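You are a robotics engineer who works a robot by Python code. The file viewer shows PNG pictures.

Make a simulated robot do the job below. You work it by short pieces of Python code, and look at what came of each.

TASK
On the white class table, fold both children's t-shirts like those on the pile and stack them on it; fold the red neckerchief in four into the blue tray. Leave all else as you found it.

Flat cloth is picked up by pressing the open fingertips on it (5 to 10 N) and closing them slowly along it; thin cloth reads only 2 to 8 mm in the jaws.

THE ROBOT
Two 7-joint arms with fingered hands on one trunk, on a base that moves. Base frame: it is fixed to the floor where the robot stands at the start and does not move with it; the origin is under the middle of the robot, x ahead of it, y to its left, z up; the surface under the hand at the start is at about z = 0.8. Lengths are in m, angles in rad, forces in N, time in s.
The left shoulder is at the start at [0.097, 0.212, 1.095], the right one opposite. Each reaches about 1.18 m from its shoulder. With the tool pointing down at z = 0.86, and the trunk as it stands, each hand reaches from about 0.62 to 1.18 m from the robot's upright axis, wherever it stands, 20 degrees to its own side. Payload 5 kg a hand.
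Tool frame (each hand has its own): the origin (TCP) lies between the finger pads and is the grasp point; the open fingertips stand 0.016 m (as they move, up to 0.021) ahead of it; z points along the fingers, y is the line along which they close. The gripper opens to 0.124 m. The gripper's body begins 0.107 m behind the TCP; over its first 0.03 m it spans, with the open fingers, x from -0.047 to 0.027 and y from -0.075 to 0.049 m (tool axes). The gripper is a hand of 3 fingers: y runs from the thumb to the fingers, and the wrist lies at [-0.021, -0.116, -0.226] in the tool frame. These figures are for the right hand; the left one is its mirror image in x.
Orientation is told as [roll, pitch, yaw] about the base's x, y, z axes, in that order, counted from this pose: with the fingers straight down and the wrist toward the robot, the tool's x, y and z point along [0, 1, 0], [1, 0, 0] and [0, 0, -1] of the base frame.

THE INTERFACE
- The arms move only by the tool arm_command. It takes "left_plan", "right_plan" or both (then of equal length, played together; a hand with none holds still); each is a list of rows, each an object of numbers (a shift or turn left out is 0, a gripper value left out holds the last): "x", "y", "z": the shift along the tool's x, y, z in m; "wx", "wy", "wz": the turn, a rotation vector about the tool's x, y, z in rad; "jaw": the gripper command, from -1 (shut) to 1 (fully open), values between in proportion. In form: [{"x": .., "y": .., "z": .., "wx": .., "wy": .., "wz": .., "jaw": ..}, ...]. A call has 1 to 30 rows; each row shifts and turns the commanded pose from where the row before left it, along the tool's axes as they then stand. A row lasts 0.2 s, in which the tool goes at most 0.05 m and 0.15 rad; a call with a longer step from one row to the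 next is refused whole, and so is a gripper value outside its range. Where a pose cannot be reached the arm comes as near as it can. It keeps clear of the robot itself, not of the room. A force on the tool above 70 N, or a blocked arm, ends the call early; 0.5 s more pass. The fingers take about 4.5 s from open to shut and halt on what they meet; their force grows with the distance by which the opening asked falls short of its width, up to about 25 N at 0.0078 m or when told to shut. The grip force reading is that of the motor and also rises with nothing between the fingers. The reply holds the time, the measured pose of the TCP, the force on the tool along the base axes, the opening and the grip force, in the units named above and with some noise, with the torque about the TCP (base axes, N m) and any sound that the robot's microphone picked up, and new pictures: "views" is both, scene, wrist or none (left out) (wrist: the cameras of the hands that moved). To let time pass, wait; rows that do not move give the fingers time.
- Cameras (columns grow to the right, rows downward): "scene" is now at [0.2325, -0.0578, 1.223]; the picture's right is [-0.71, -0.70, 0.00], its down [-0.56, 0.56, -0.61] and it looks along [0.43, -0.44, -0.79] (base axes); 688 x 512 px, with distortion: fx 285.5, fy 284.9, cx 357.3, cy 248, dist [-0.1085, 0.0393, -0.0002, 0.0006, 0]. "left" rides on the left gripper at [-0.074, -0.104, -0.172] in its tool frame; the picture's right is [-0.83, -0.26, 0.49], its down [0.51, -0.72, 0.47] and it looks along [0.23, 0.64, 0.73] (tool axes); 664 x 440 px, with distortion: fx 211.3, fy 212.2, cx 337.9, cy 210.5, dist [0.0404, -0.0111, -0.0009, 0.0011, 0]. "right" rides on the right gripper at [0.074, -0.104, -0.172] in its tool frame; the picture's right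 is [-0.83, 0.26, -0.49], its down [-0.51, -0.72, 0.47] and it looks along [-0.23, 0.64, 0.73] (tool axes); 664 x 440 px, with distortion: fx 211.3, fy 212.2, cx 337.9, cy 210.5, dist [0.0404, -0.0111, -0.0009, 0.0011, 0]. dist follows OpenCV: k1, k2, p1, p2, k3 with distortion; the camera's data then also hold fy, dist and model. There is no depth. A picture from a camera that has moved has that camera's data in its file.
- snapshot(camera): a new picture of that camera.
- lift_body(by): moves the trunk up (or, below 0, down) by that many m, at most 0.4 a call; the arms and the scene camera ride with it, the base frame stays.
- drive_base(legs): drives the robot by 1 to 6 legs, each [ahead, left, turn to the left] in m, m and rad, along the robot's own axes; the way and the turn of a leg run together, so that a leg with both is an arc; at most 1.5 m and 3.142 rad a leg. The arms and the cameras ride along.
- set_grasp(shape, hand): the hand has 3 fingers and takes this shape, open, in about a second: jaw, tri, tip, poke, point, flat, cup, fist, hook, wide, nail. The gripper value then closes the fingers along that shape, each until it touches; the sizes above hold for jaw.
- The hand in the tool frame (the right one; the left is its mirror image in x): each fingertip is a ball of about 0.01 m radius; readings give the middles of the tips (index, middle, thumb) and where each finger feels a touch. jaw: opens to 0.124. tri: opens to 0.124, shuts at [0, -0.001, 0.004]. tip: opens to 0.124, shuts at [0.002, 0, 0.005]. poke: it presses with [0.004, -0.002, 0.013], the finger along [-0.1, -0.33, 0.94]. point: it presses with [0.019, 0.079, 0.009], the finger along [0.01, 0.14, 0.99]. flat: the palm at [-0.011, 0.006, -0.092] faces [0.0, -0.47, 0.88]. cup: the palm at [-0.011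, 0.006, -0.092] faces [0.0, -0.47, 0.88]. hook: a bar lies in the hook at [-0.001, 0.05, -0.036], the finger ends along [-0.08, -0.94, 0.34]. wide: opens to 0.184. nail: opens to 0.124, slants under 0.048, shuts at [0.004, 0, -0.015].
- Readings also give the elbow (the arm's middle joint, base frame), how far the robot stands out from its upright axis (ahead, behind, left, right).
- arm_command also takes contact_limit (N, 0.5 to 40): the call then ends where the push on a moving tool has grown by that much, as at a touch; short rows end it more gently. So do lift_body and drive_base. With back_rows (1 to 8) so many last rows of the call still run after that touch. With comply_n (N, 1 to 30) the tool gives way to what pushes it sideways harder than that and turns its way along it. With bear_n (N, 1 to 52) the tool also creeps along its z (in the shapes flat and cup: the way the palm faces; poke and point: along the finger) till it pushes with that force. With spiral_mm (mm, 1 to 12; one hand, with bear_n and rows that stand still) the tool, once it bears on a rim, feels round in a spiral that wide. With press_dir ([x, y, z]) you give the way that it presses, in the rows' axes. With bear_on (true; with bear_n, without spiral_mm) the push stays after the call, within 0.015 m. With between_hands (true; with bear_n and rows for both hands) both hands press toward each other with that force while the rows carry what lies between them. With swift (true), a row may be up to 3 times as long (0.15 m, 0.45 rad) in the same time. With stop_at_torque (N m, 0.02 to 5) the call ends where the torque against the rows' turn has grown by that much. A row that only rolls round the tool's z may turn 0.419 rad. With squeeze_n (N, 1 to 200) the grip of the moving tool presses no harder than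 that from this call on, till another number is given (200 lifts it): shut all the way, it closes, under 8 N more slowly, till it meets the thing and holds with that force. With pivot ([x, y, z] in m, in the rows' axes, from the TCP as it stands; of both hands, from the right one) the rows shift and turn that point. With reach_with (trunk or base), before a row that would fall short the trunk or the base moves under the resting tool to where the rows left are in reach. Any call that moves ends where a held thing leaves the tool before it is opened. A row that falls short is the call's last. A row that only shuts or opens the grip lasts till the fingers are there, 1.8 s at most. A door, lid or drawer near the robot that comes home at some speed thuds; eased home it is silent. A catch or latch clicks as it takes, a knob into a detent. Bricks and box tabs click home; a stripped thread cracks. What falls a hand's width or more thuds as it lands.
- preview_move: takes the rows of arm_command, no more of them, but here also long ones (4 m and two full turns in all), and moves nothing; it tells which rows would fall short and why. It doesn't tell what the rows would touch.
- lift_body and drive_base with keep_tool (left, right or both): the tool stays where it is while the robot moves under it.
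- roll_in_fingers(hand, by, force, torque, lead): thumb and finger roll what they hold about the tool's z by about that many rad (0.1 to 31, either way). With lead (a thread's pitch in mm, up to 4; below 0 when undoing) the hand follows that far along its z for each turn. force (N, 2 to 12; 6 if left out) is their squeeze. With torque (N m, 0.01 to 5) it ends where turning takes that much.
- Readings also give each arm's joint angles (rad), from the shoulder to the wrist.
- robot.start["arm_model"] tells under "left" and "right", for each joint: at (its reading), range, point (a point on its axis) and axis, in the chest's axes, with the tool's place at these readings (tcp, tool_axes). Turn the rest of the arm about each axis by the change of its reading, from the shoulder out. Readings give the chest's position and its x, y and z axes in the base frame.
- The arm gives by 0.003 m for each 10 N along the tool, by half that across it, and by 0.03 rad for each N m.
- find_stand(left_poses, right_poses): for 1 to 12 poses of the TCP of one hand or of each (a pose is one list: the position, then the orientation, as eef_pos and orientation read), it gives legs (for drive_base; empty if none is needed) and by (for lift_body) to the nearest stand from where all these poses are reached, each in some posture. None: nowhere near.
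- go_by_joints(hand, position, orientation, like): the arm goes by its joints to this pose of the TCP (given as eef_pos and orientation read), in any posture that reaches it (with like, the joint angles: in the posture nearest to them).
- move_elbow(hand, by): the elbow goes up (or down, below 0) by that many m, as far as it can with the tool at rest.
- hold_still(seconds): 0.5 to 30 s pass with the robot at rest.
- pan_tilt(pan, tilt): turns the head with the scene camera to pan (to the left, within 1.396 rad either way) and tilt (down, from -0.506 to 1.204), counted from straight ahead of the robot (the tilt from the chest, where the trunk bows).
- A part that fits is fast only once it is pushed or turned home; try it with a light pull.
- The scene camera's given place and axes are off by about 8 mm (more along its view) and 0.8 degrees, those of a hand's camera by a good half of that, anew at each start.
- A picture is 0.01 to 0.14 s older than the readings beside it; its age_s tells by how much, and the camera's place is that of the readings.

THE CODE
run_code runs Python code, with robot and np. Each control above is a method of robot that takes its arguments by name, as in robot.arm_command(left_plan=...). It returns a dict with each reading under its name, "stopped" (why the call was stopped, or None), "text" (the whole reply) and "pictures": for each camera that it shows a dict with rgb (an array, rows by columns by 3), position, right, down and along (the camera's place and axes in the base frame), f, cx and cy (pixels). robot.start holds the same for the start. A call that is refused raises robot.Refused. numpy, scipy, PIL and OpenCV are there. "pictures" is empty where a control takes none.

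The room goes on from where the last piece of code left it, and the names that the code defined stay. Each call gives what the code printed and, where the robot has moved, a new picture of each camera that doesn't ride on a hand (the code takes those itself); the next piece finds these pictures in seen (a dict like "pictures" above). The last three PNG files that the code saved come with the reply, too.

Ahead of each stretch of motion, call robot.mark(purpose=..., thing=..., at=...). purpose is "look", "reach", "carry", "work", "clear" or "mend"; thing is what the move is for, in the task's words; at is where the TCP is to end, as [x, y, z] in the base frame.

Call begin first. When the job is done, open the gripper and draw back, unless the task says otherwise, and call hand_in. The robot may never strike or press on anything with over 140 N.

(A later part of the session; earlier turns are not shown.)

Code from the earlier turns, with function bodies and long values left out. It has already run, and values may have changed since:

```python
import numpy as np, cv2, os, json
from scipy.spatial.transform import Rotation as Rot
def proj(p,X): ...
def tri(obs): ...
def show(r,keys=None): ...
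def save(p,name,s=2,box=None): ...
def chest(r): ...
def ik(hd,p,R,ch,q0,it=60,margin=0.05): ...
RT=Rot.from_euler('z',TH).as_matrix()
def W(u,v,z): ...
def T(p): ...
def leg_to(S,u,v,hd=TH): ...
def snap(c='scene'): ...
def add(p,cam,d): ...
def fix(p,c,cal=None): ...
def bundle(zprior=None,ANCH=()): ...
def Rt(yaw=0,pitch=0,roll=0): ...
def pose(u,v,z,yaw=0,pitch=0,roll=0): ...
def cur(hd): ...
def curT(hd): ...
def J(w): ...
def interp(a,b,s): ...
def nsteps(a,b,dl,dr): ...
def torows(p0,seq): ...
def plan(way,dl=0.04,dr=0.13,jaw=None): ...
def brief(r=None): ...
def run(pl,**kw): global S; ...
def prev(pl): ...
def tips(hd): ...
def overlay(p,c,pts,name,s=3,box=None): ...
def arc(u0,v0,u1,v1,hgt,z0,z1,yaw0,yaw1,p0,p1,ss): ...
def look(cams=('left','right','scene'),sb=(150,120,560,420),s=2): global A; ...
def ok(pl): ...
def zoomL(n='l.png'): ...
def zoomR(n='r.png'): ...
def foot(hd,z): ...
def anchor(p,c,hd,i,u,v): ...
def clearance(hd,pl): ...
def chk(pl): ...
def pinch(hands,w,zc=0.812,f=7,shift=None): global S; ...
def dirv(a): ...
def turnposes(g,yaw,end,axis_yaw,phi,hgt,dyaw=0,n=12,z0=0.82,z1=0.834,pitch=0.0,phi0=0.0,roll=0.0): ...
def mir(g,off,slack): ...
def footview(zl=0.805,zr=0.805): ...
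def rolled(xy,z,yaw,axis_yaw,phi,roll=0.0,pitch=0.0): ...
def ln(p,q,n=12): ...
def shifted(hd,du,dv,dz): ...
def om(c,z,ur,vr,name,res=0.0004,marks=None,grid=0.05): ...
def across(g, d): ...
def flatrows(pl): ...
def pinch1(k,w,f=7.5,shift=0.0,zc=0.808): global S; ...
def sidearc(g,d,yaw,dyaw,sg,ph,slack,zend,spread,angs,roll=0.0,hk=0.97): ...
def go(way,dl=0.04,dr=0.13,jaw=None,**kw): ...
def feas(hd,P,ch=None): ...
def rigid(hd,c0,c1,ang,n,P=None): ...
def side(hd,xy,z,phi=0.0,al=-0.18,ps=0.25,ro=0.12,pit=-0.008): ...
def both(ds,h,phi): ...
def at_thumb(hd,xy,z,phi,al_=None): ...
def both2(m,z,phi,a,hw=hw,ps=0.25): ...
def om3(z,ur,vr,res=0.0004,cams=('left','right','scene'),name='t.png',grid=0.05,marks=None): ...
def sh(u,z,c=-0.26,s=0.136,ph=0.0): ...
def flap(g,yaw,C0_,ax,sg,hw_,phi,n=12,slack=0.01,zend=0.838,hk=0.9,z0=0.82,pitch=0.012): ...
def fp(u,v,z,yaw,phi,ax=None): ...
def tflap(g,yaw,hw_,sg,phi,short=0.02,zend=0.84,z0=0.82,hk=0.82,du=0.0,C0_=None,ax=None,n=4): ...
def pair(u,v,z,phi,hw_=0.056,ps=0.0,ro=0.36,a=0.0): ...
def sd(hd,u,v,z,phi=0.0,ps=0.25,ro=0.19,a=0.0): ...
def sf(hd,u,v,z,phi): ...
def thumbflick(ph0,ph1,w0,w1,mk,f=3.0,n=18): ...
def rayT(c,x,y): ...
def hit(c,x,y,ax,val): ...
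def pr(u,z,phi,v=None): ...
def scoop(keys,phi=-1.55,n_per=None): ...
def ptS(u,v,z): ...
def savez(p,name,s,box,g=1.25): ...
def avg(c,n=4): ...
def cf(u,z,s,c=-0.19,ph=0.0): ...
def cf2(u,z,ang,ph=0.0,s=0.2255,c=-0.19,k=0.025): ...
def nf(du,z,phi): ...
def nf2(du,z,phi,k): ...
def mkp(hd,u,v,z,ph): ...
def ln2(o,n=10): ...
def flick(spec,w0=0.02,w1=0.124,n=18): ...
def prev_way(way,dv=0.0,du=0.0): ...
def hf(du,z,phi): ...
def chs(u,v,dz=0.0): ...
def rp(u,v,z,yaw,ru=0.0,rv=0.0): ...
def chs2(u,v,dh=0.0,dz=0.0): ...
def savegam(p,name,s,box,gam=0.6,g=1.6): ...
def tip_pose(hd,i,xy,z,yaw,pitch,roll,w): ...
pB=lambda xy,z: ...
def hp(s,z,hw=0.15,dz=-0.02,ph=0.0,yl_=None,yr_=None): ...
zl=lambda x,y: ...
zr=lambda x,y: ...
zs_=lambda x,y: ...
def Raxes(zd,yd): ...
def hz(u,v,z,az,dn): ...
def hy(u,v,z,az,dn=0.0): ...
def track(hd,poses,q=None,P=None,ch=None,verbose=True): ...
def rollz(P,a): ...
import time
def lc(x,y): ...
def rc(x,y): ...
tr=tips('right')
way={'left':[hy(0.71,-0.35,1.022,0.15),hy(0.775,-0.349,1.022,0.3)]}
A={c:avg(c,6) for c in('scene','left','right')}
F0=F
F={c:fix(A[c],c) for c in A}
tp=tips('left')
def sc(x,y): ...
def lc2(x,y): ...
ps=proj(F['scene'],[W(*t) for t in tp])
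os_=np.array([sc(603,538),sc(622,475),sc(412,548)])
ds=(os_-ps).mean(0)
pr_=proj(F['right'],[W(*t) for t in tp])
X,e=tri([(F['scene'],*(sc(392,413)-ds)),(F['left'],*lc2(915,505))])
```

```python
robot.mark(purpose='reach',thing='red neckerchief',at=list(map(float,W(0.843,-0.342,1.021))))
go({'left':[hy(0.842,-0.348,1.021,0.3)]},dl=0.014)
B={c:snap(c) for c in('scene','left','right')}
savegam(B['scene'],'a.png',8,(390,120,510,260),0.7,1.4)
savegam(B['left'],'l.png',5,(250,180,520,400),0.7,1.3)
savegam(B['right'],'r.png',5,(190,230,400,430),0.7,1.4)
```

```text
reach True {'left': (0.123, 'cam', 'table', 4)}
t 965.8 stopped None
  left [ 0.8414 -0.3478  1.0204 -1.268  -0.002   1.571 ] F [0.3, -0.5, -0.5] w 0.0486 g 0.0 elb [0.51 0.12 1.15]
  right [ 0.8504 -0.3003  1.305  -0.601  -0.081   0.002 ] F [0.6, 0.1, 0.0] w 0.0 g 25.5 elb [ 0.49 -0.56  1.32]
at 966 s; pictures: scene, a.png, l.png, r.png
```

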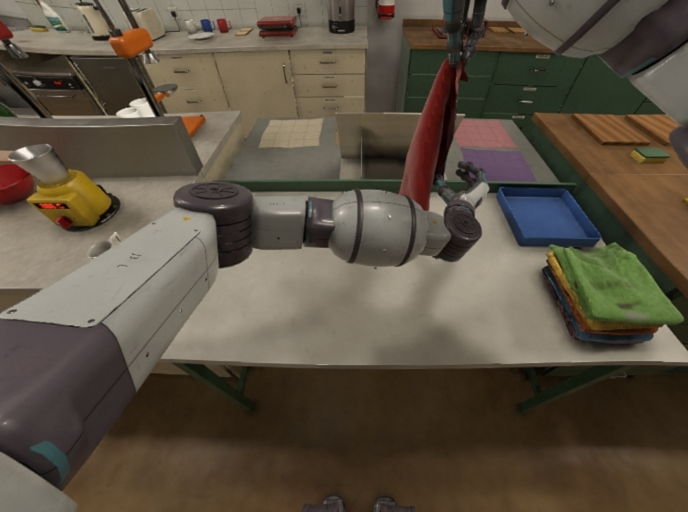

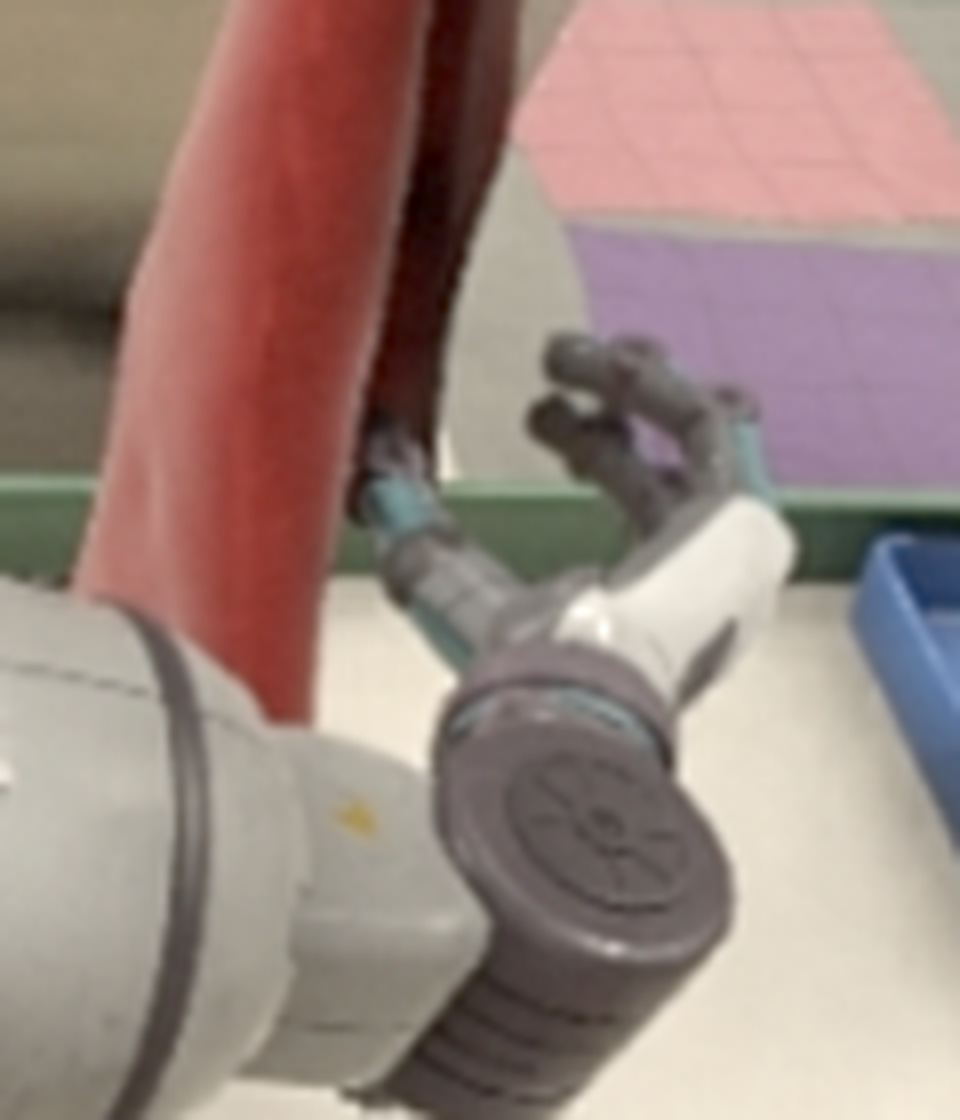

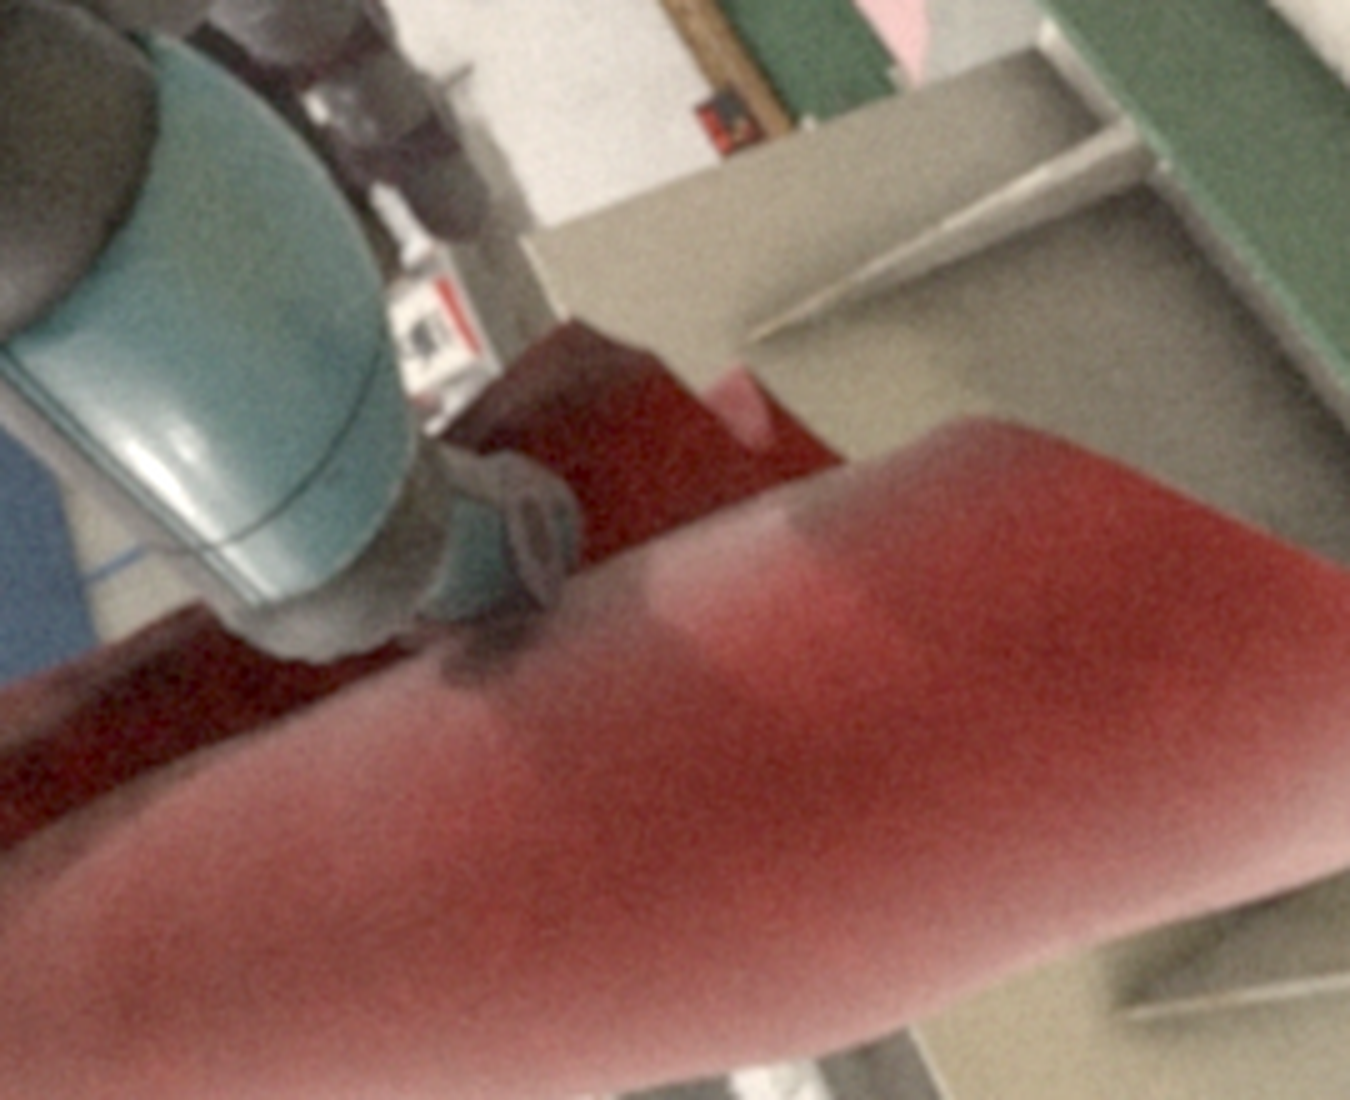

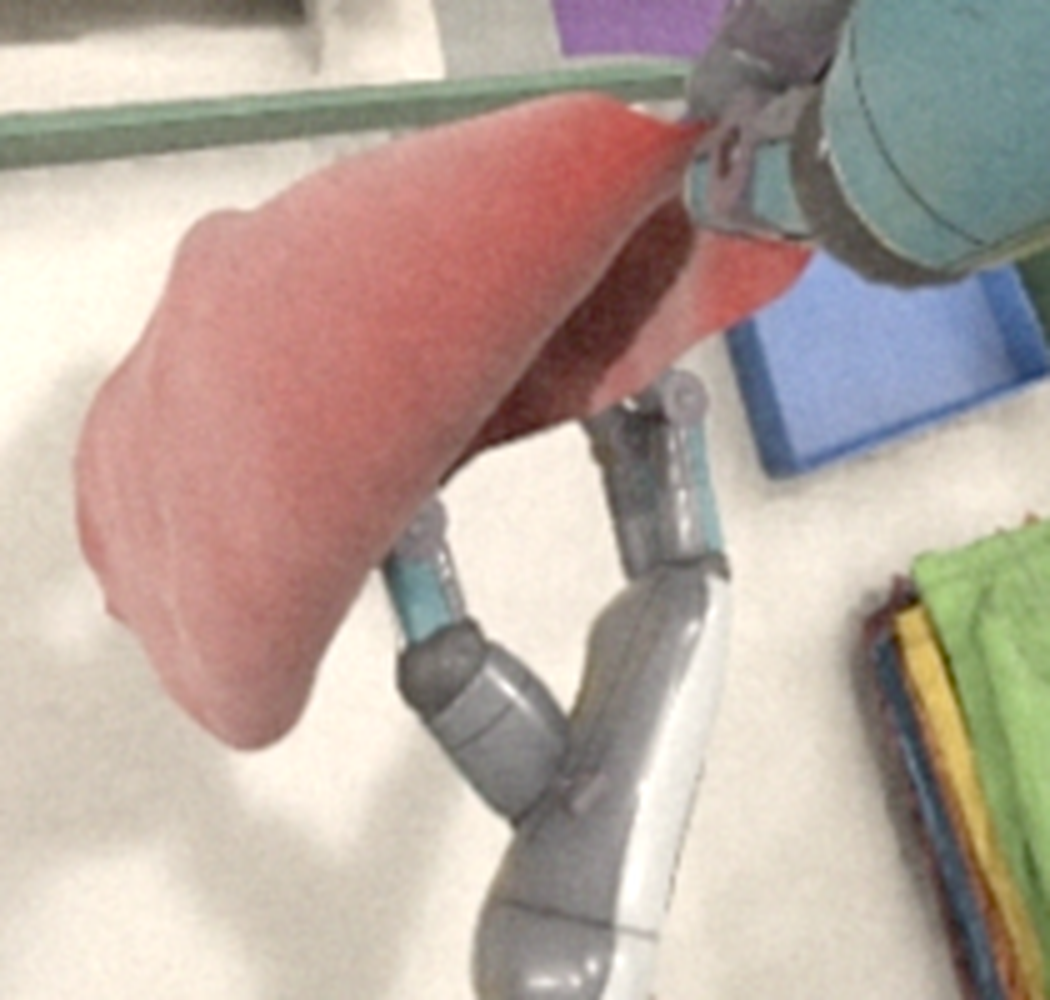

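```python
S=robot.arm_command(left_plan=[{'jaw':-1,'y':-0.001,'z':0.0003}]*8+[{'jaw':-1}]*2); brief(); show(S,['left_fingertips'])
print([k for k in S if 'touch' in k or 'feel' in k]); print(S['text'][-900:])
A={c:avg(c,4) for c in('scene','left','right')}
savegam(A['scene'],'a.png',8,(390,120,510,260),0.7,1.4)
savegam(A['left'],'l.png',5,(250,180,520,400),0.7,1.3)
savegam(A['right'],'r.png',5,(190,230,400,430),0.7,1.4)
```

```text
t 968.9 stopped None
  left [ 0.8416 -0.3402  1.0204 -1.27   -0.002   1.571 ] F [0.1, -0.7, -0.3] w 0.0 g 24.6 elb [0.51 0.12 1.15]
  right [ 0.8506 -0.3005  1.3048 -0.601  -0.081   0.002 ] F [0.8, 0.5, -0.1] w 0.0 g 25.4 elb [ 0.49 -0.56  1.32]
left_fingertips [[-0.007, 0.0036, 0.0054], [0.015, 0.0, 0.0043], [0.0018, -0.011, 0.0039]]
[]
1, -1.758, 1.536, -0.452, -1.136, 0.258]
left_elbow: [0.519, -0.101, 1.1548]
right_eef_pos: [0.6485, -0.6271, 1.3048]
right_orientation: [0.002, -0.081, -1.03]
right_contact_force: [0.8, 0.5, -0.1]
right_mean force: [0.7, 0.5, 0.05]
right_moment: [-0.02, 0.17, -0.1]
right_gripper_width: 0.0
right_gripper_force: 25.4
right_shape: jaw
right_fingertips: [[0.0037, 0.0058, 0.0051], [-0.017, 0.0042, 0.0059], [-0.0031, -0.0094, 0.0038]]
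right_joint angles: [1.854, 0.576, -1.091, 1.597, 0.761, -1.941, 1.285]
right_elbow: [0.2121, -0.7139, 1.3238]
left joints allow a turn about the tool's z of: [2.443, -2.269]
trunk travel left (down, up): [-0.508, 0.055]
robot x, y, heading: [-0.0274, -0.1178, -0.42]
stands out: [0.88, 0.26, 0.32, 0.54]
chest position: [-0.0057, -0.1287, 1.3289]
chest axes: [[0.8673, -0.3868, -0.3132], [0.4073, 0.9133, 0.0], [0.286, -0.1276, 0.9497]]
head pan, tilt: [0.0, 0.848]
at 970 s; pictures: scene, a.png, l.png, r.png
```

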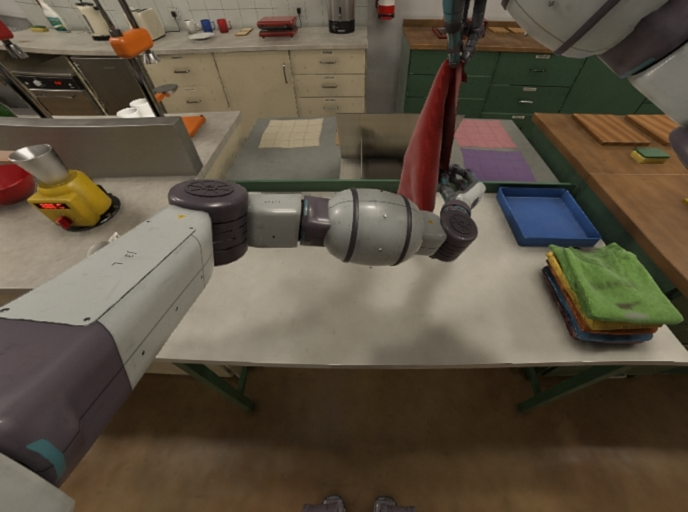

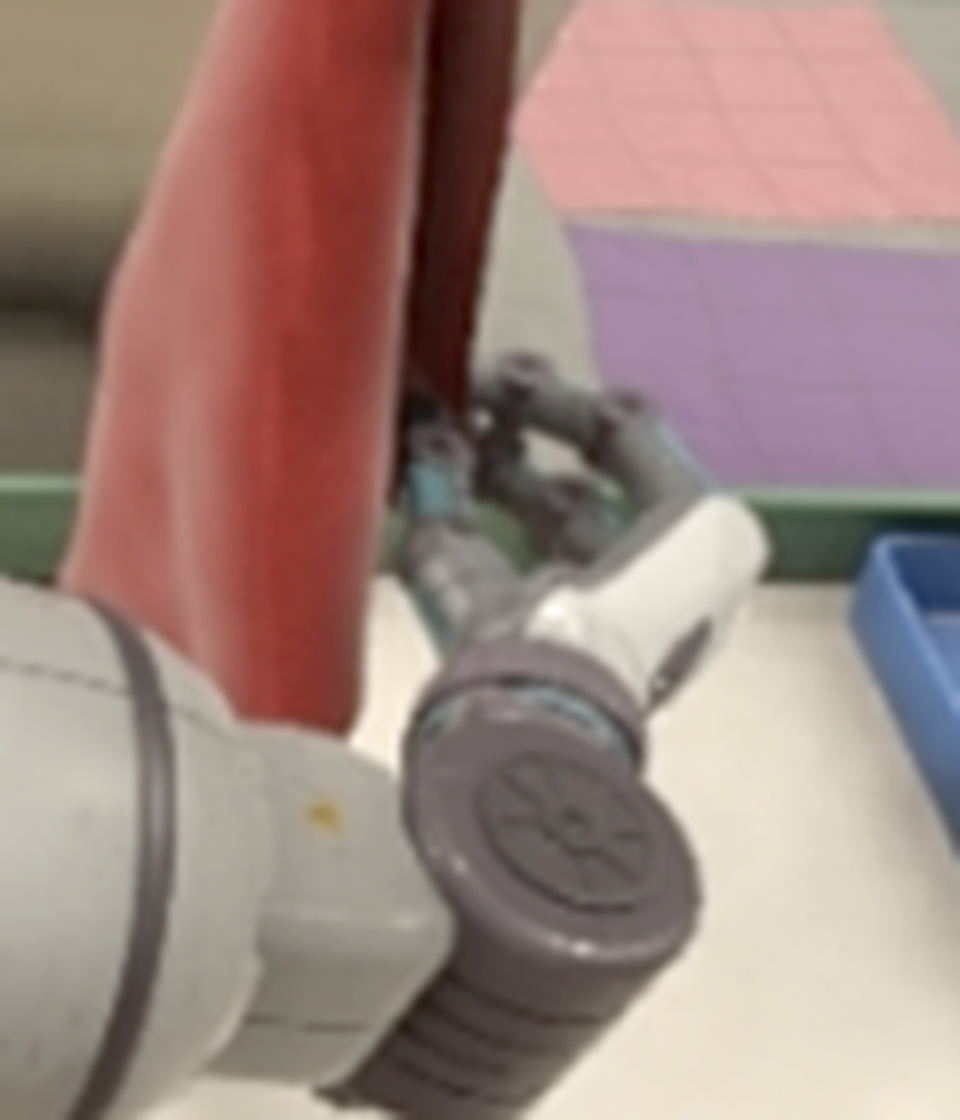

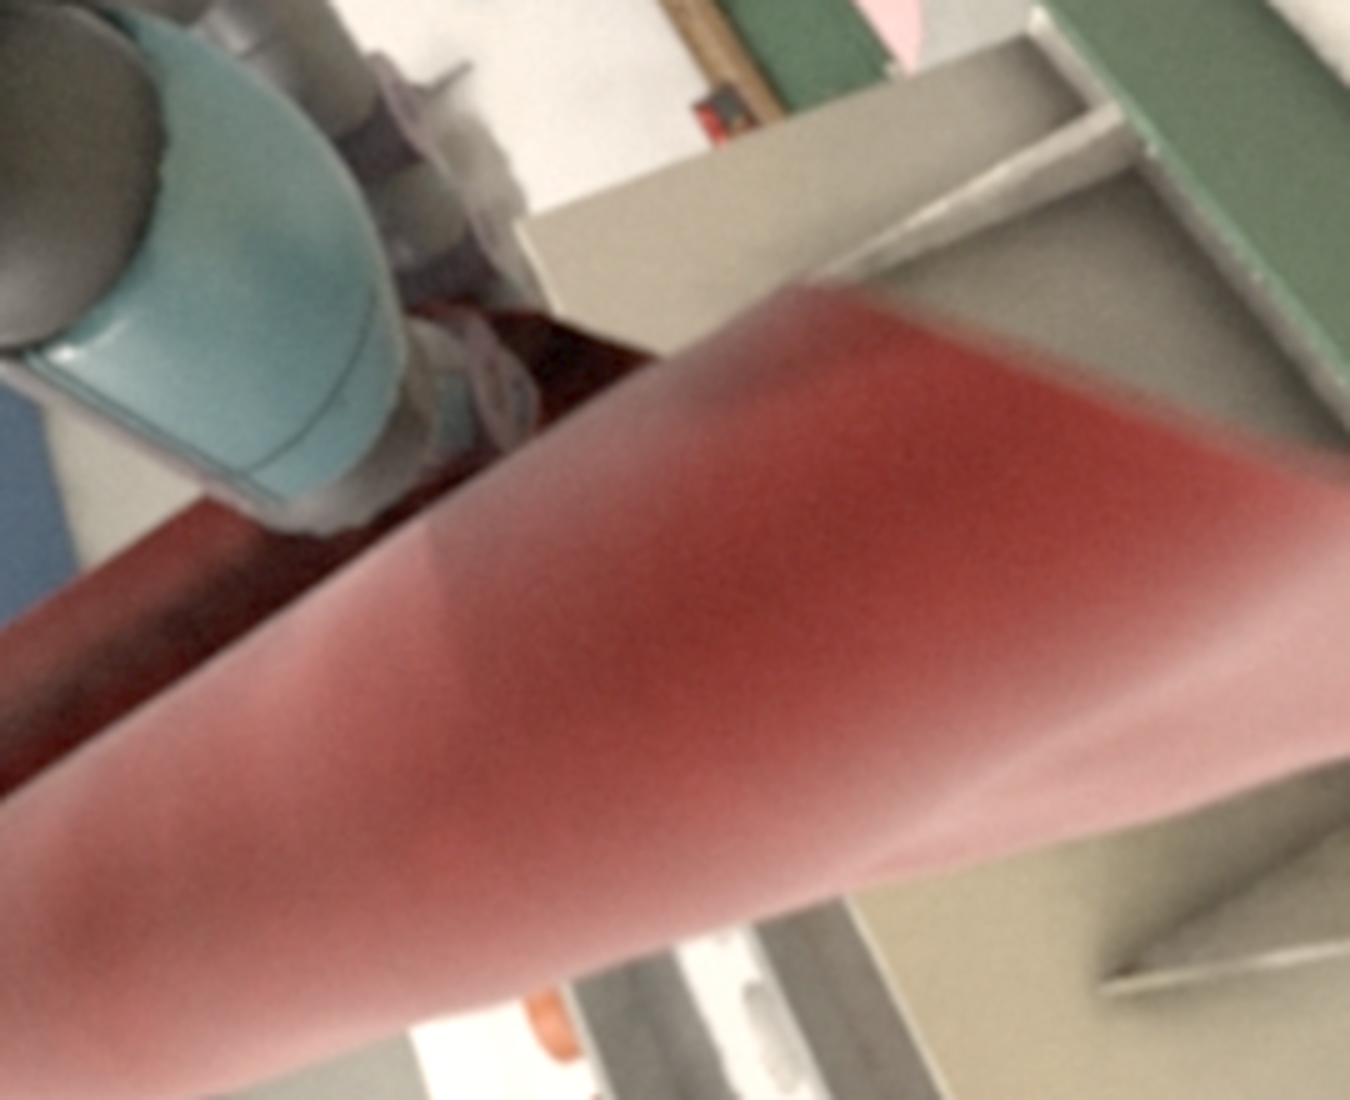

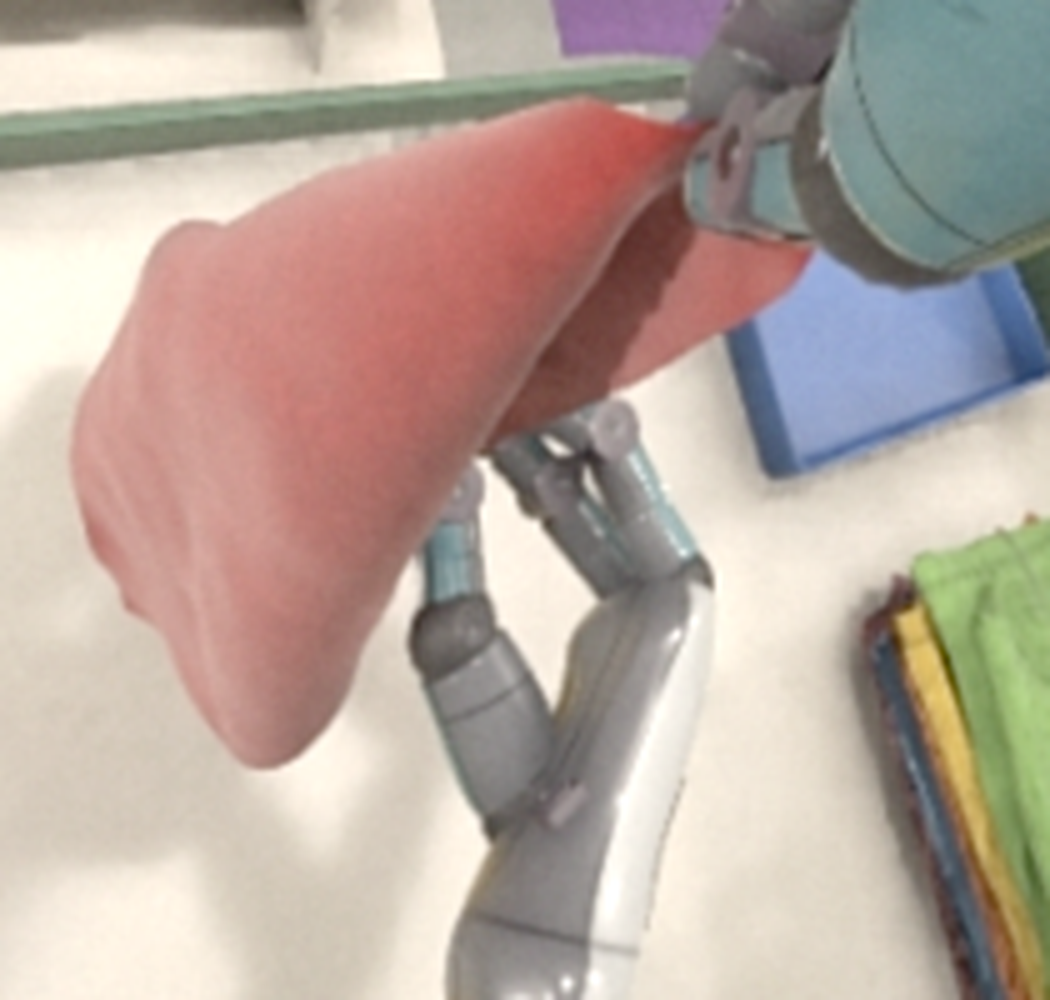

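```python
def segd(a,b,c,d):
    s=np.linspace(0,1,9)[:,None]; P=a+(b-a)*s; Q=c+(d-c)*s
    return np.linalg.norm(P[:,None]-Q[None],axis=2).min()
def caps(hd,p,R,pts):
    sg=1 if hd=='right' else -1; el,wr=pts[3],pts[5]; t=lambda x:p+R@np.array(x)
    return [('fore',el+(wr-el)*0.45,el+(wr-el)*0.68,0.072),('fore2',el,wr,0.045),('wrist',wr,wr,0.055),('palm',t([0,0.01,-0.09]),wr,0.04),('fing',t([0,0,0]),t([0,0.04,-0.08]),0.025),('cam',t([sg*0.074,-0.104,-0.172]),t([sg*0.06,-0.104,-0.2]),0.022),('upper',pts[1],el,0.065)]
def armgap(way,ch=None,verbose=True):
    ch=ch or chest(S); q={k:np.array(S[k+'_joint angles']) for k in way}; P={k:cur(k) for k in way}
    for i in range(len(way['left'])):
        n=max(nsteps(P[k],way[k][i],0.03,0.1) for k in way); best=(9,); er={k:0 for k in way}
        for j in range(n):
            C={}
            for k in way:
                p,R=interp(P[k],way[k][i],(j+1)/n); q[k],e,pts=ik(k,p,R,ch,q[k],it=25,margin=0.04); C[k]=caps(k,p,R,pts); er[k]=max(er[k],round(float(e),3))
            for a in C['left']:
                for b in C['right']:
                    d=segd(a[1],a[2],b[1],b[2])-a[3]-b[3]
                    if d<best[0]: best=(round(float(d),3),a[0],b[0])
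        P={k:way[k][i] for k in way}
        if verbose: print(i,best,er,'L',q['left'].round(1),'R',q['right'].round(1))
def LD(C,th,a,span=0.276,ro=0.0):
    e=np.array([*(np.sin(th)*dirv(a)),np.cos(th)]); z=np.array([*(np.cos(th)*dirv(a)),-np.sin(th)])
    R=Raxes(z,np.cross(z,e)); R=Rot.from_rotvec(RT@e*ro).as_matrix()@R
    return (W(*(np.array(C)-span*e)),R)
def RC(C,a,dy=0.2,ro=0.0,pit=-0.1): return (W(*C),Rot.from_rotvec(RT@np.array([*dirv(a),0])*ro).as_matrix()@Rt(a+dy,pit,0))
aE=-0.3; nE=dirv(aE+np.pi/2)
def CP(s,z,C0=np.array([0.86,-0.43])): return [*(C0+s*nE),z]
Cs=[[0.87,-0.325,1.29],[0.875,-0.37,1.26],CP(0,1.21)]
wayA={'left':[LD(Cs[0],0.52,0.3,0.28),LD(Cs[1],1.05,0.05,0.278),LD(Cs[2],np.pi/2,aE,ro=-0.15)],'right':[RC(Cs[0],-0.4,0.0),RC(Cs[1],-0.2,0.0),RC(Cs[2],aE)]}
Cs2=[CP(0.1,1.08),CP(0.2,0.99),CP(0.04,0.84)]
wayB={'left':[LD(c,np.pi/2,aE,ro=r) for c,r in zip(Cs2,(-0.2,-0.1,0.3))],'right':[RC(c,aE,ro=r) for c,r in zip(Cs2,(0,0,0.1))]}
way={k:wayA[k]+wayB[k] for k in wayA}
armgap(way); print(prev_way(way))
print([ (T(p[0]).round(3),(RT.T@p[1][:,2]).round(2)) for p in way['left']])
```

```text
0 (0.145, 'wrist', 'fore') {'left': 0, 'right': 0} L [ 1.6  0.1 -1.6  1.8  0.1 -1.3  0.2] R [ 1.8  0.7 -1.1  1.6  0.8 -1.8  1.1]
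1 (0.089, 'palm', 'fore') {'left': 0, 'right': 0} L [ 1.7  0.2 -1.3  1.9  0.9 -1.2 -0. ] R [ 1.8  0.8 -1.   1.6  0.9 -1.6  0.9]
2 (0.065, 'fing', 'fore') {'left': 0, 'right': 0} L [ 1.7  0.2 -1.1  1.7  1.8 -1.3 -0.5] R [ 1.7  0.9 -1.   1.7  0.9 -1.4  0.8]
3 (0.072, 'fing', 'fore') {'left': 0, 'right': 0} L [ 1.5  0.4 -1.1  1.7  1.8 -1.3 -0.7] R [ 1.5  0.8 -1.1  1.6  0.7 -1.3  0.9]
4 (0.072, 'palm', 'cam') {'left': 0, 'right': 0} L [ 1.4  0.5 -1.1  1.7  1.7 -1.3 -0.9] R [ 1.5  0.6 -1.2  1.5  0.6 -1.3  1. ]
5 (0.061, 'wrist', 'cam') {'left': 0, 'right': 0} L [ 1.4  0.2 -1.4  1.5  1.3 -1.3 -0.6] R [ 1.2  0.8 -1.2  1.5  0.6 -0.9  1. ]
every row is in reach
[(array([ 0.737, -0.366,  1.047]), array([ 0.83,  0.26, -0.5 ])), (array([ 0.634, -0.382,  1.122]), array([ 0.5 ,  0.02, -0.87])), (array([ 0.596, -0.348,  1.21 ]), array([-0.04, -0.14, -0.99])), (array([ 0.626, -0.253,  1.08 ]), array([-0.06, -0.19, -0.98])), (array([ 0.655, -0.157,  0.99 ]), array([-0.03, -0.1 , -1.  ])), (array([ 0.608, -0.31 ,  0.84 ]), array([ 0.09,  0.28, -0.96]))]
at 970 s; pictures: scene
```

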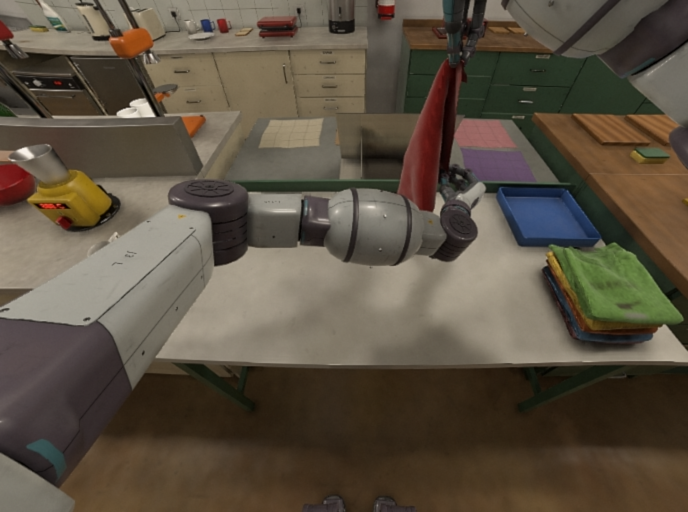

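```python
robot.mark(purpose='work',thing='red neckerchief',at=list(map(float,wayA['left'][-1][0])))
go(wayA,dl=0.022,dr=0.1)
time.sleep(1.5)
A={c:avg(c,3) for c in('scene','left','right')}
save(A['scene'],'a.png',2); save(A['left'],'l.png',2); save(A['right'],'r.png',2)
```

```text
reach True {'left': (0.142, 'cam', 'table', 0), 'right': (0.267, 'elbow', 'pile', 18)}
t 974.4 stopped None
  left [ 0.5983 -0.3476  1.2114 -1.875  -0.155   0.    ] F [4.4, -4.4, -0.9] w 0.0 g 25.0 elb [0.53 0.17 1.23]
  right [ 0.8586 -0.4297  1.2107 -0.105  -0.092   0.002 ] F [-3.5, 4.1, 0.2] w 0.0 g 24.5 elb [ 0.39 -0.68  1.26]
at 977 s; pictures: scene, a.png, l.png, r.png
```

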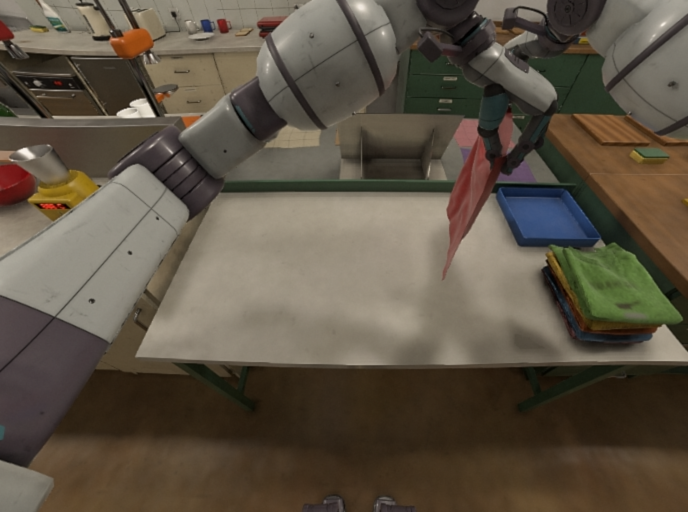

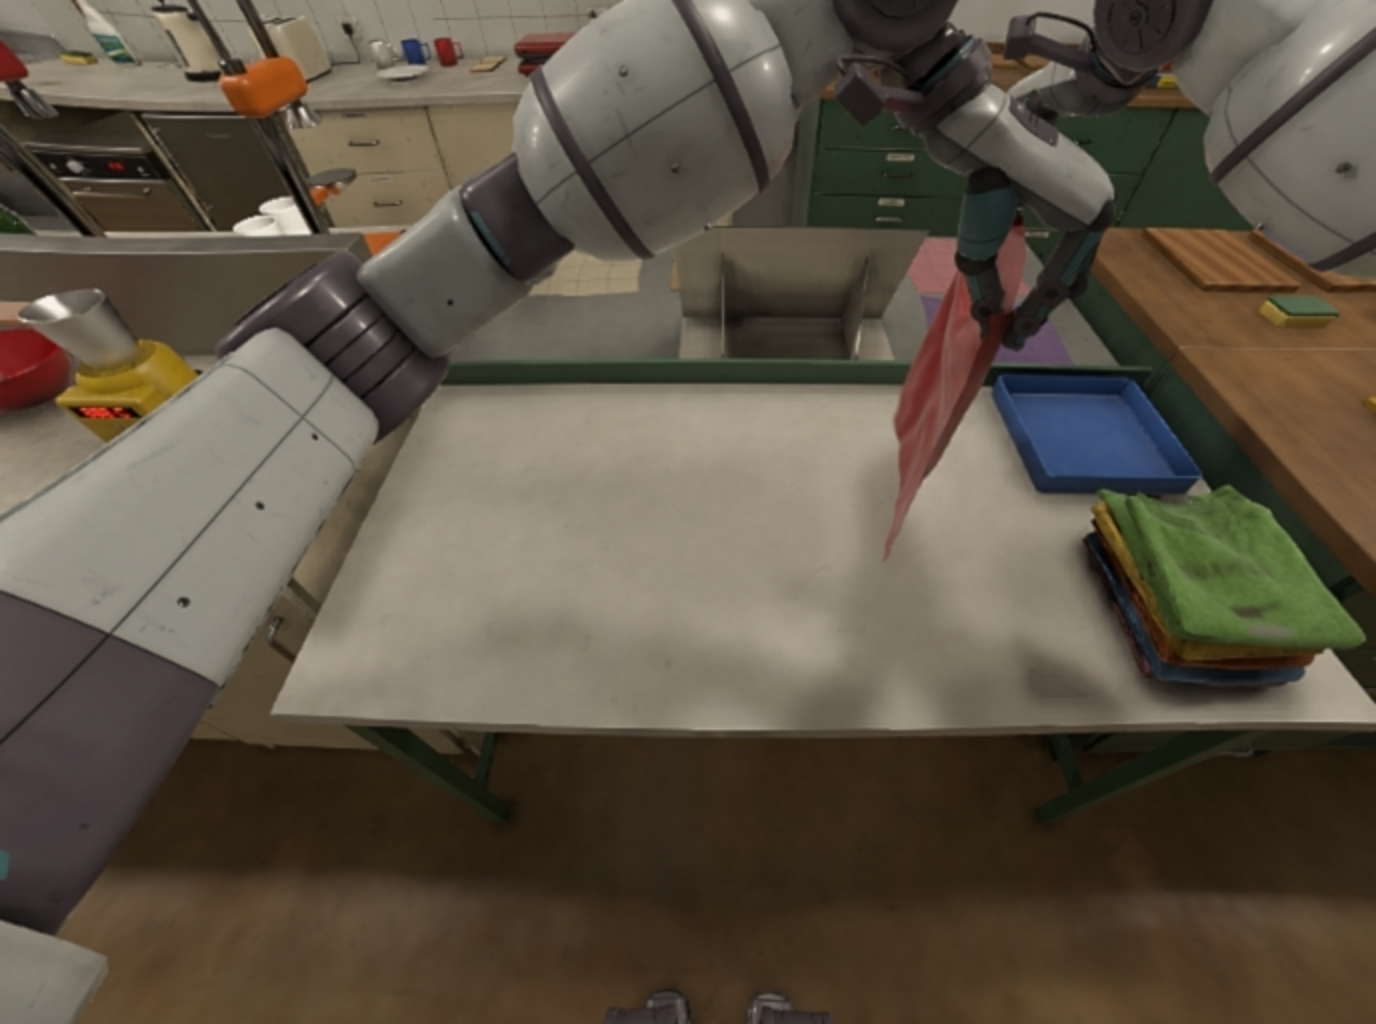

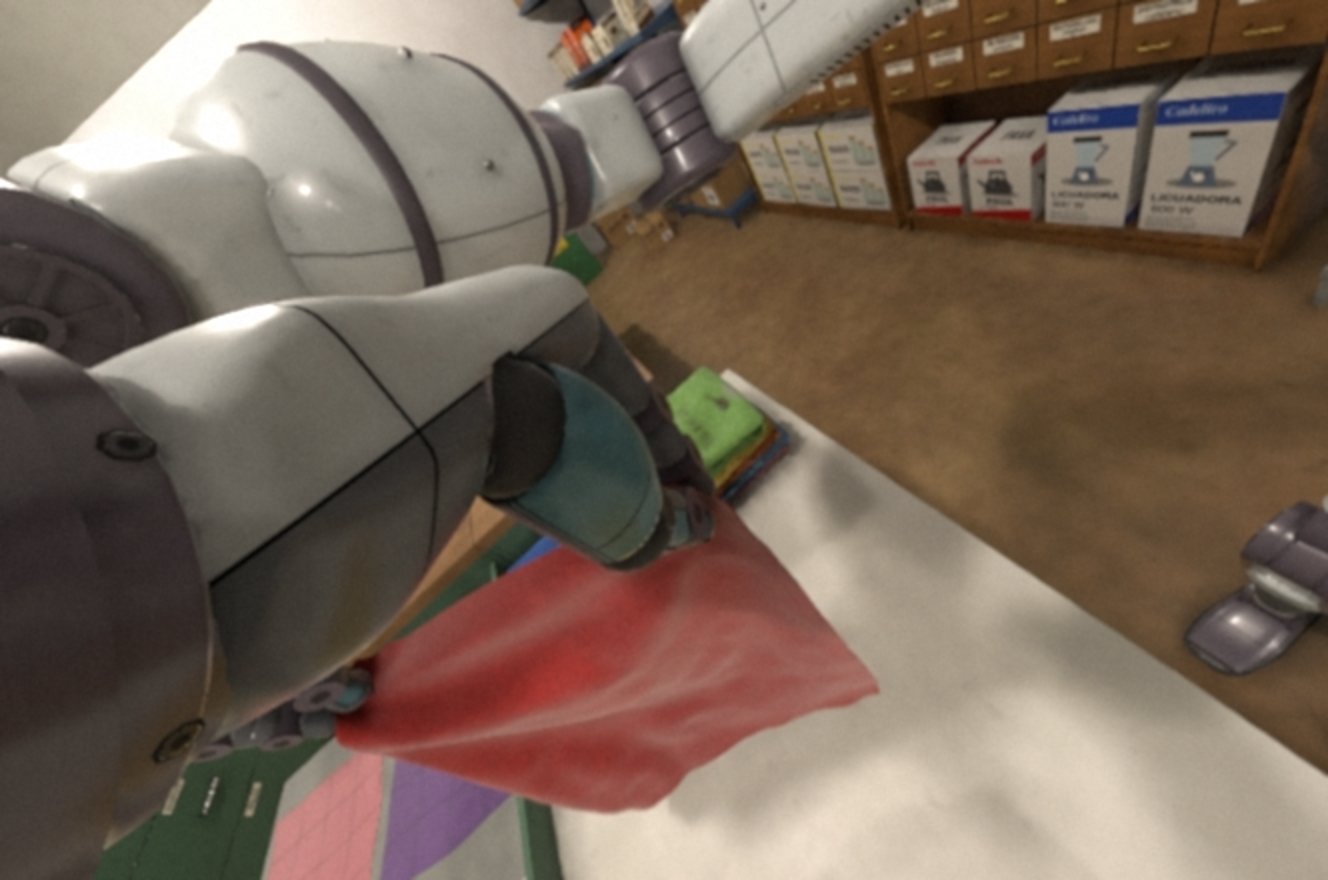

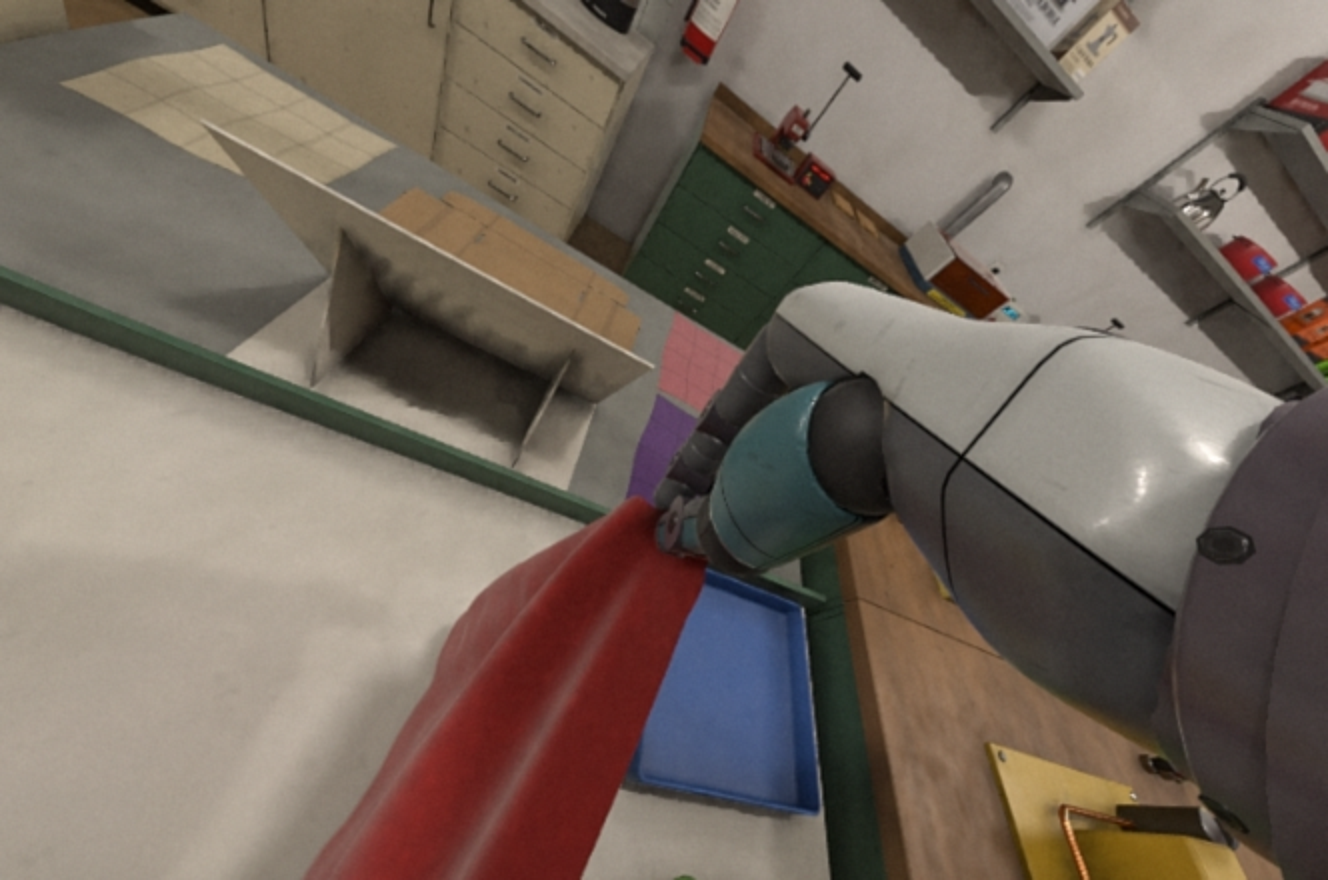

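```python
A={c:avg(c,6) for c in('scene','left','right')}
savegam(A['scene'],'a.png',7,(420,90,550,295),0.7,1.4)
savegam(A['left'],'l.png',5,(150,230,470,420),0.8,1.2)
F={c:fix(A[c],c) for c in A}
X,e=tri([(F['scene'],442.5,280),(F['left'],438.5,345)]); print('A',T(X),e)
```

```text
A [ 0.60861233 -0.32685996  0.8619    ] [0.0036, 0.0036]
at 978 s; pictures: a.png, l.png
```

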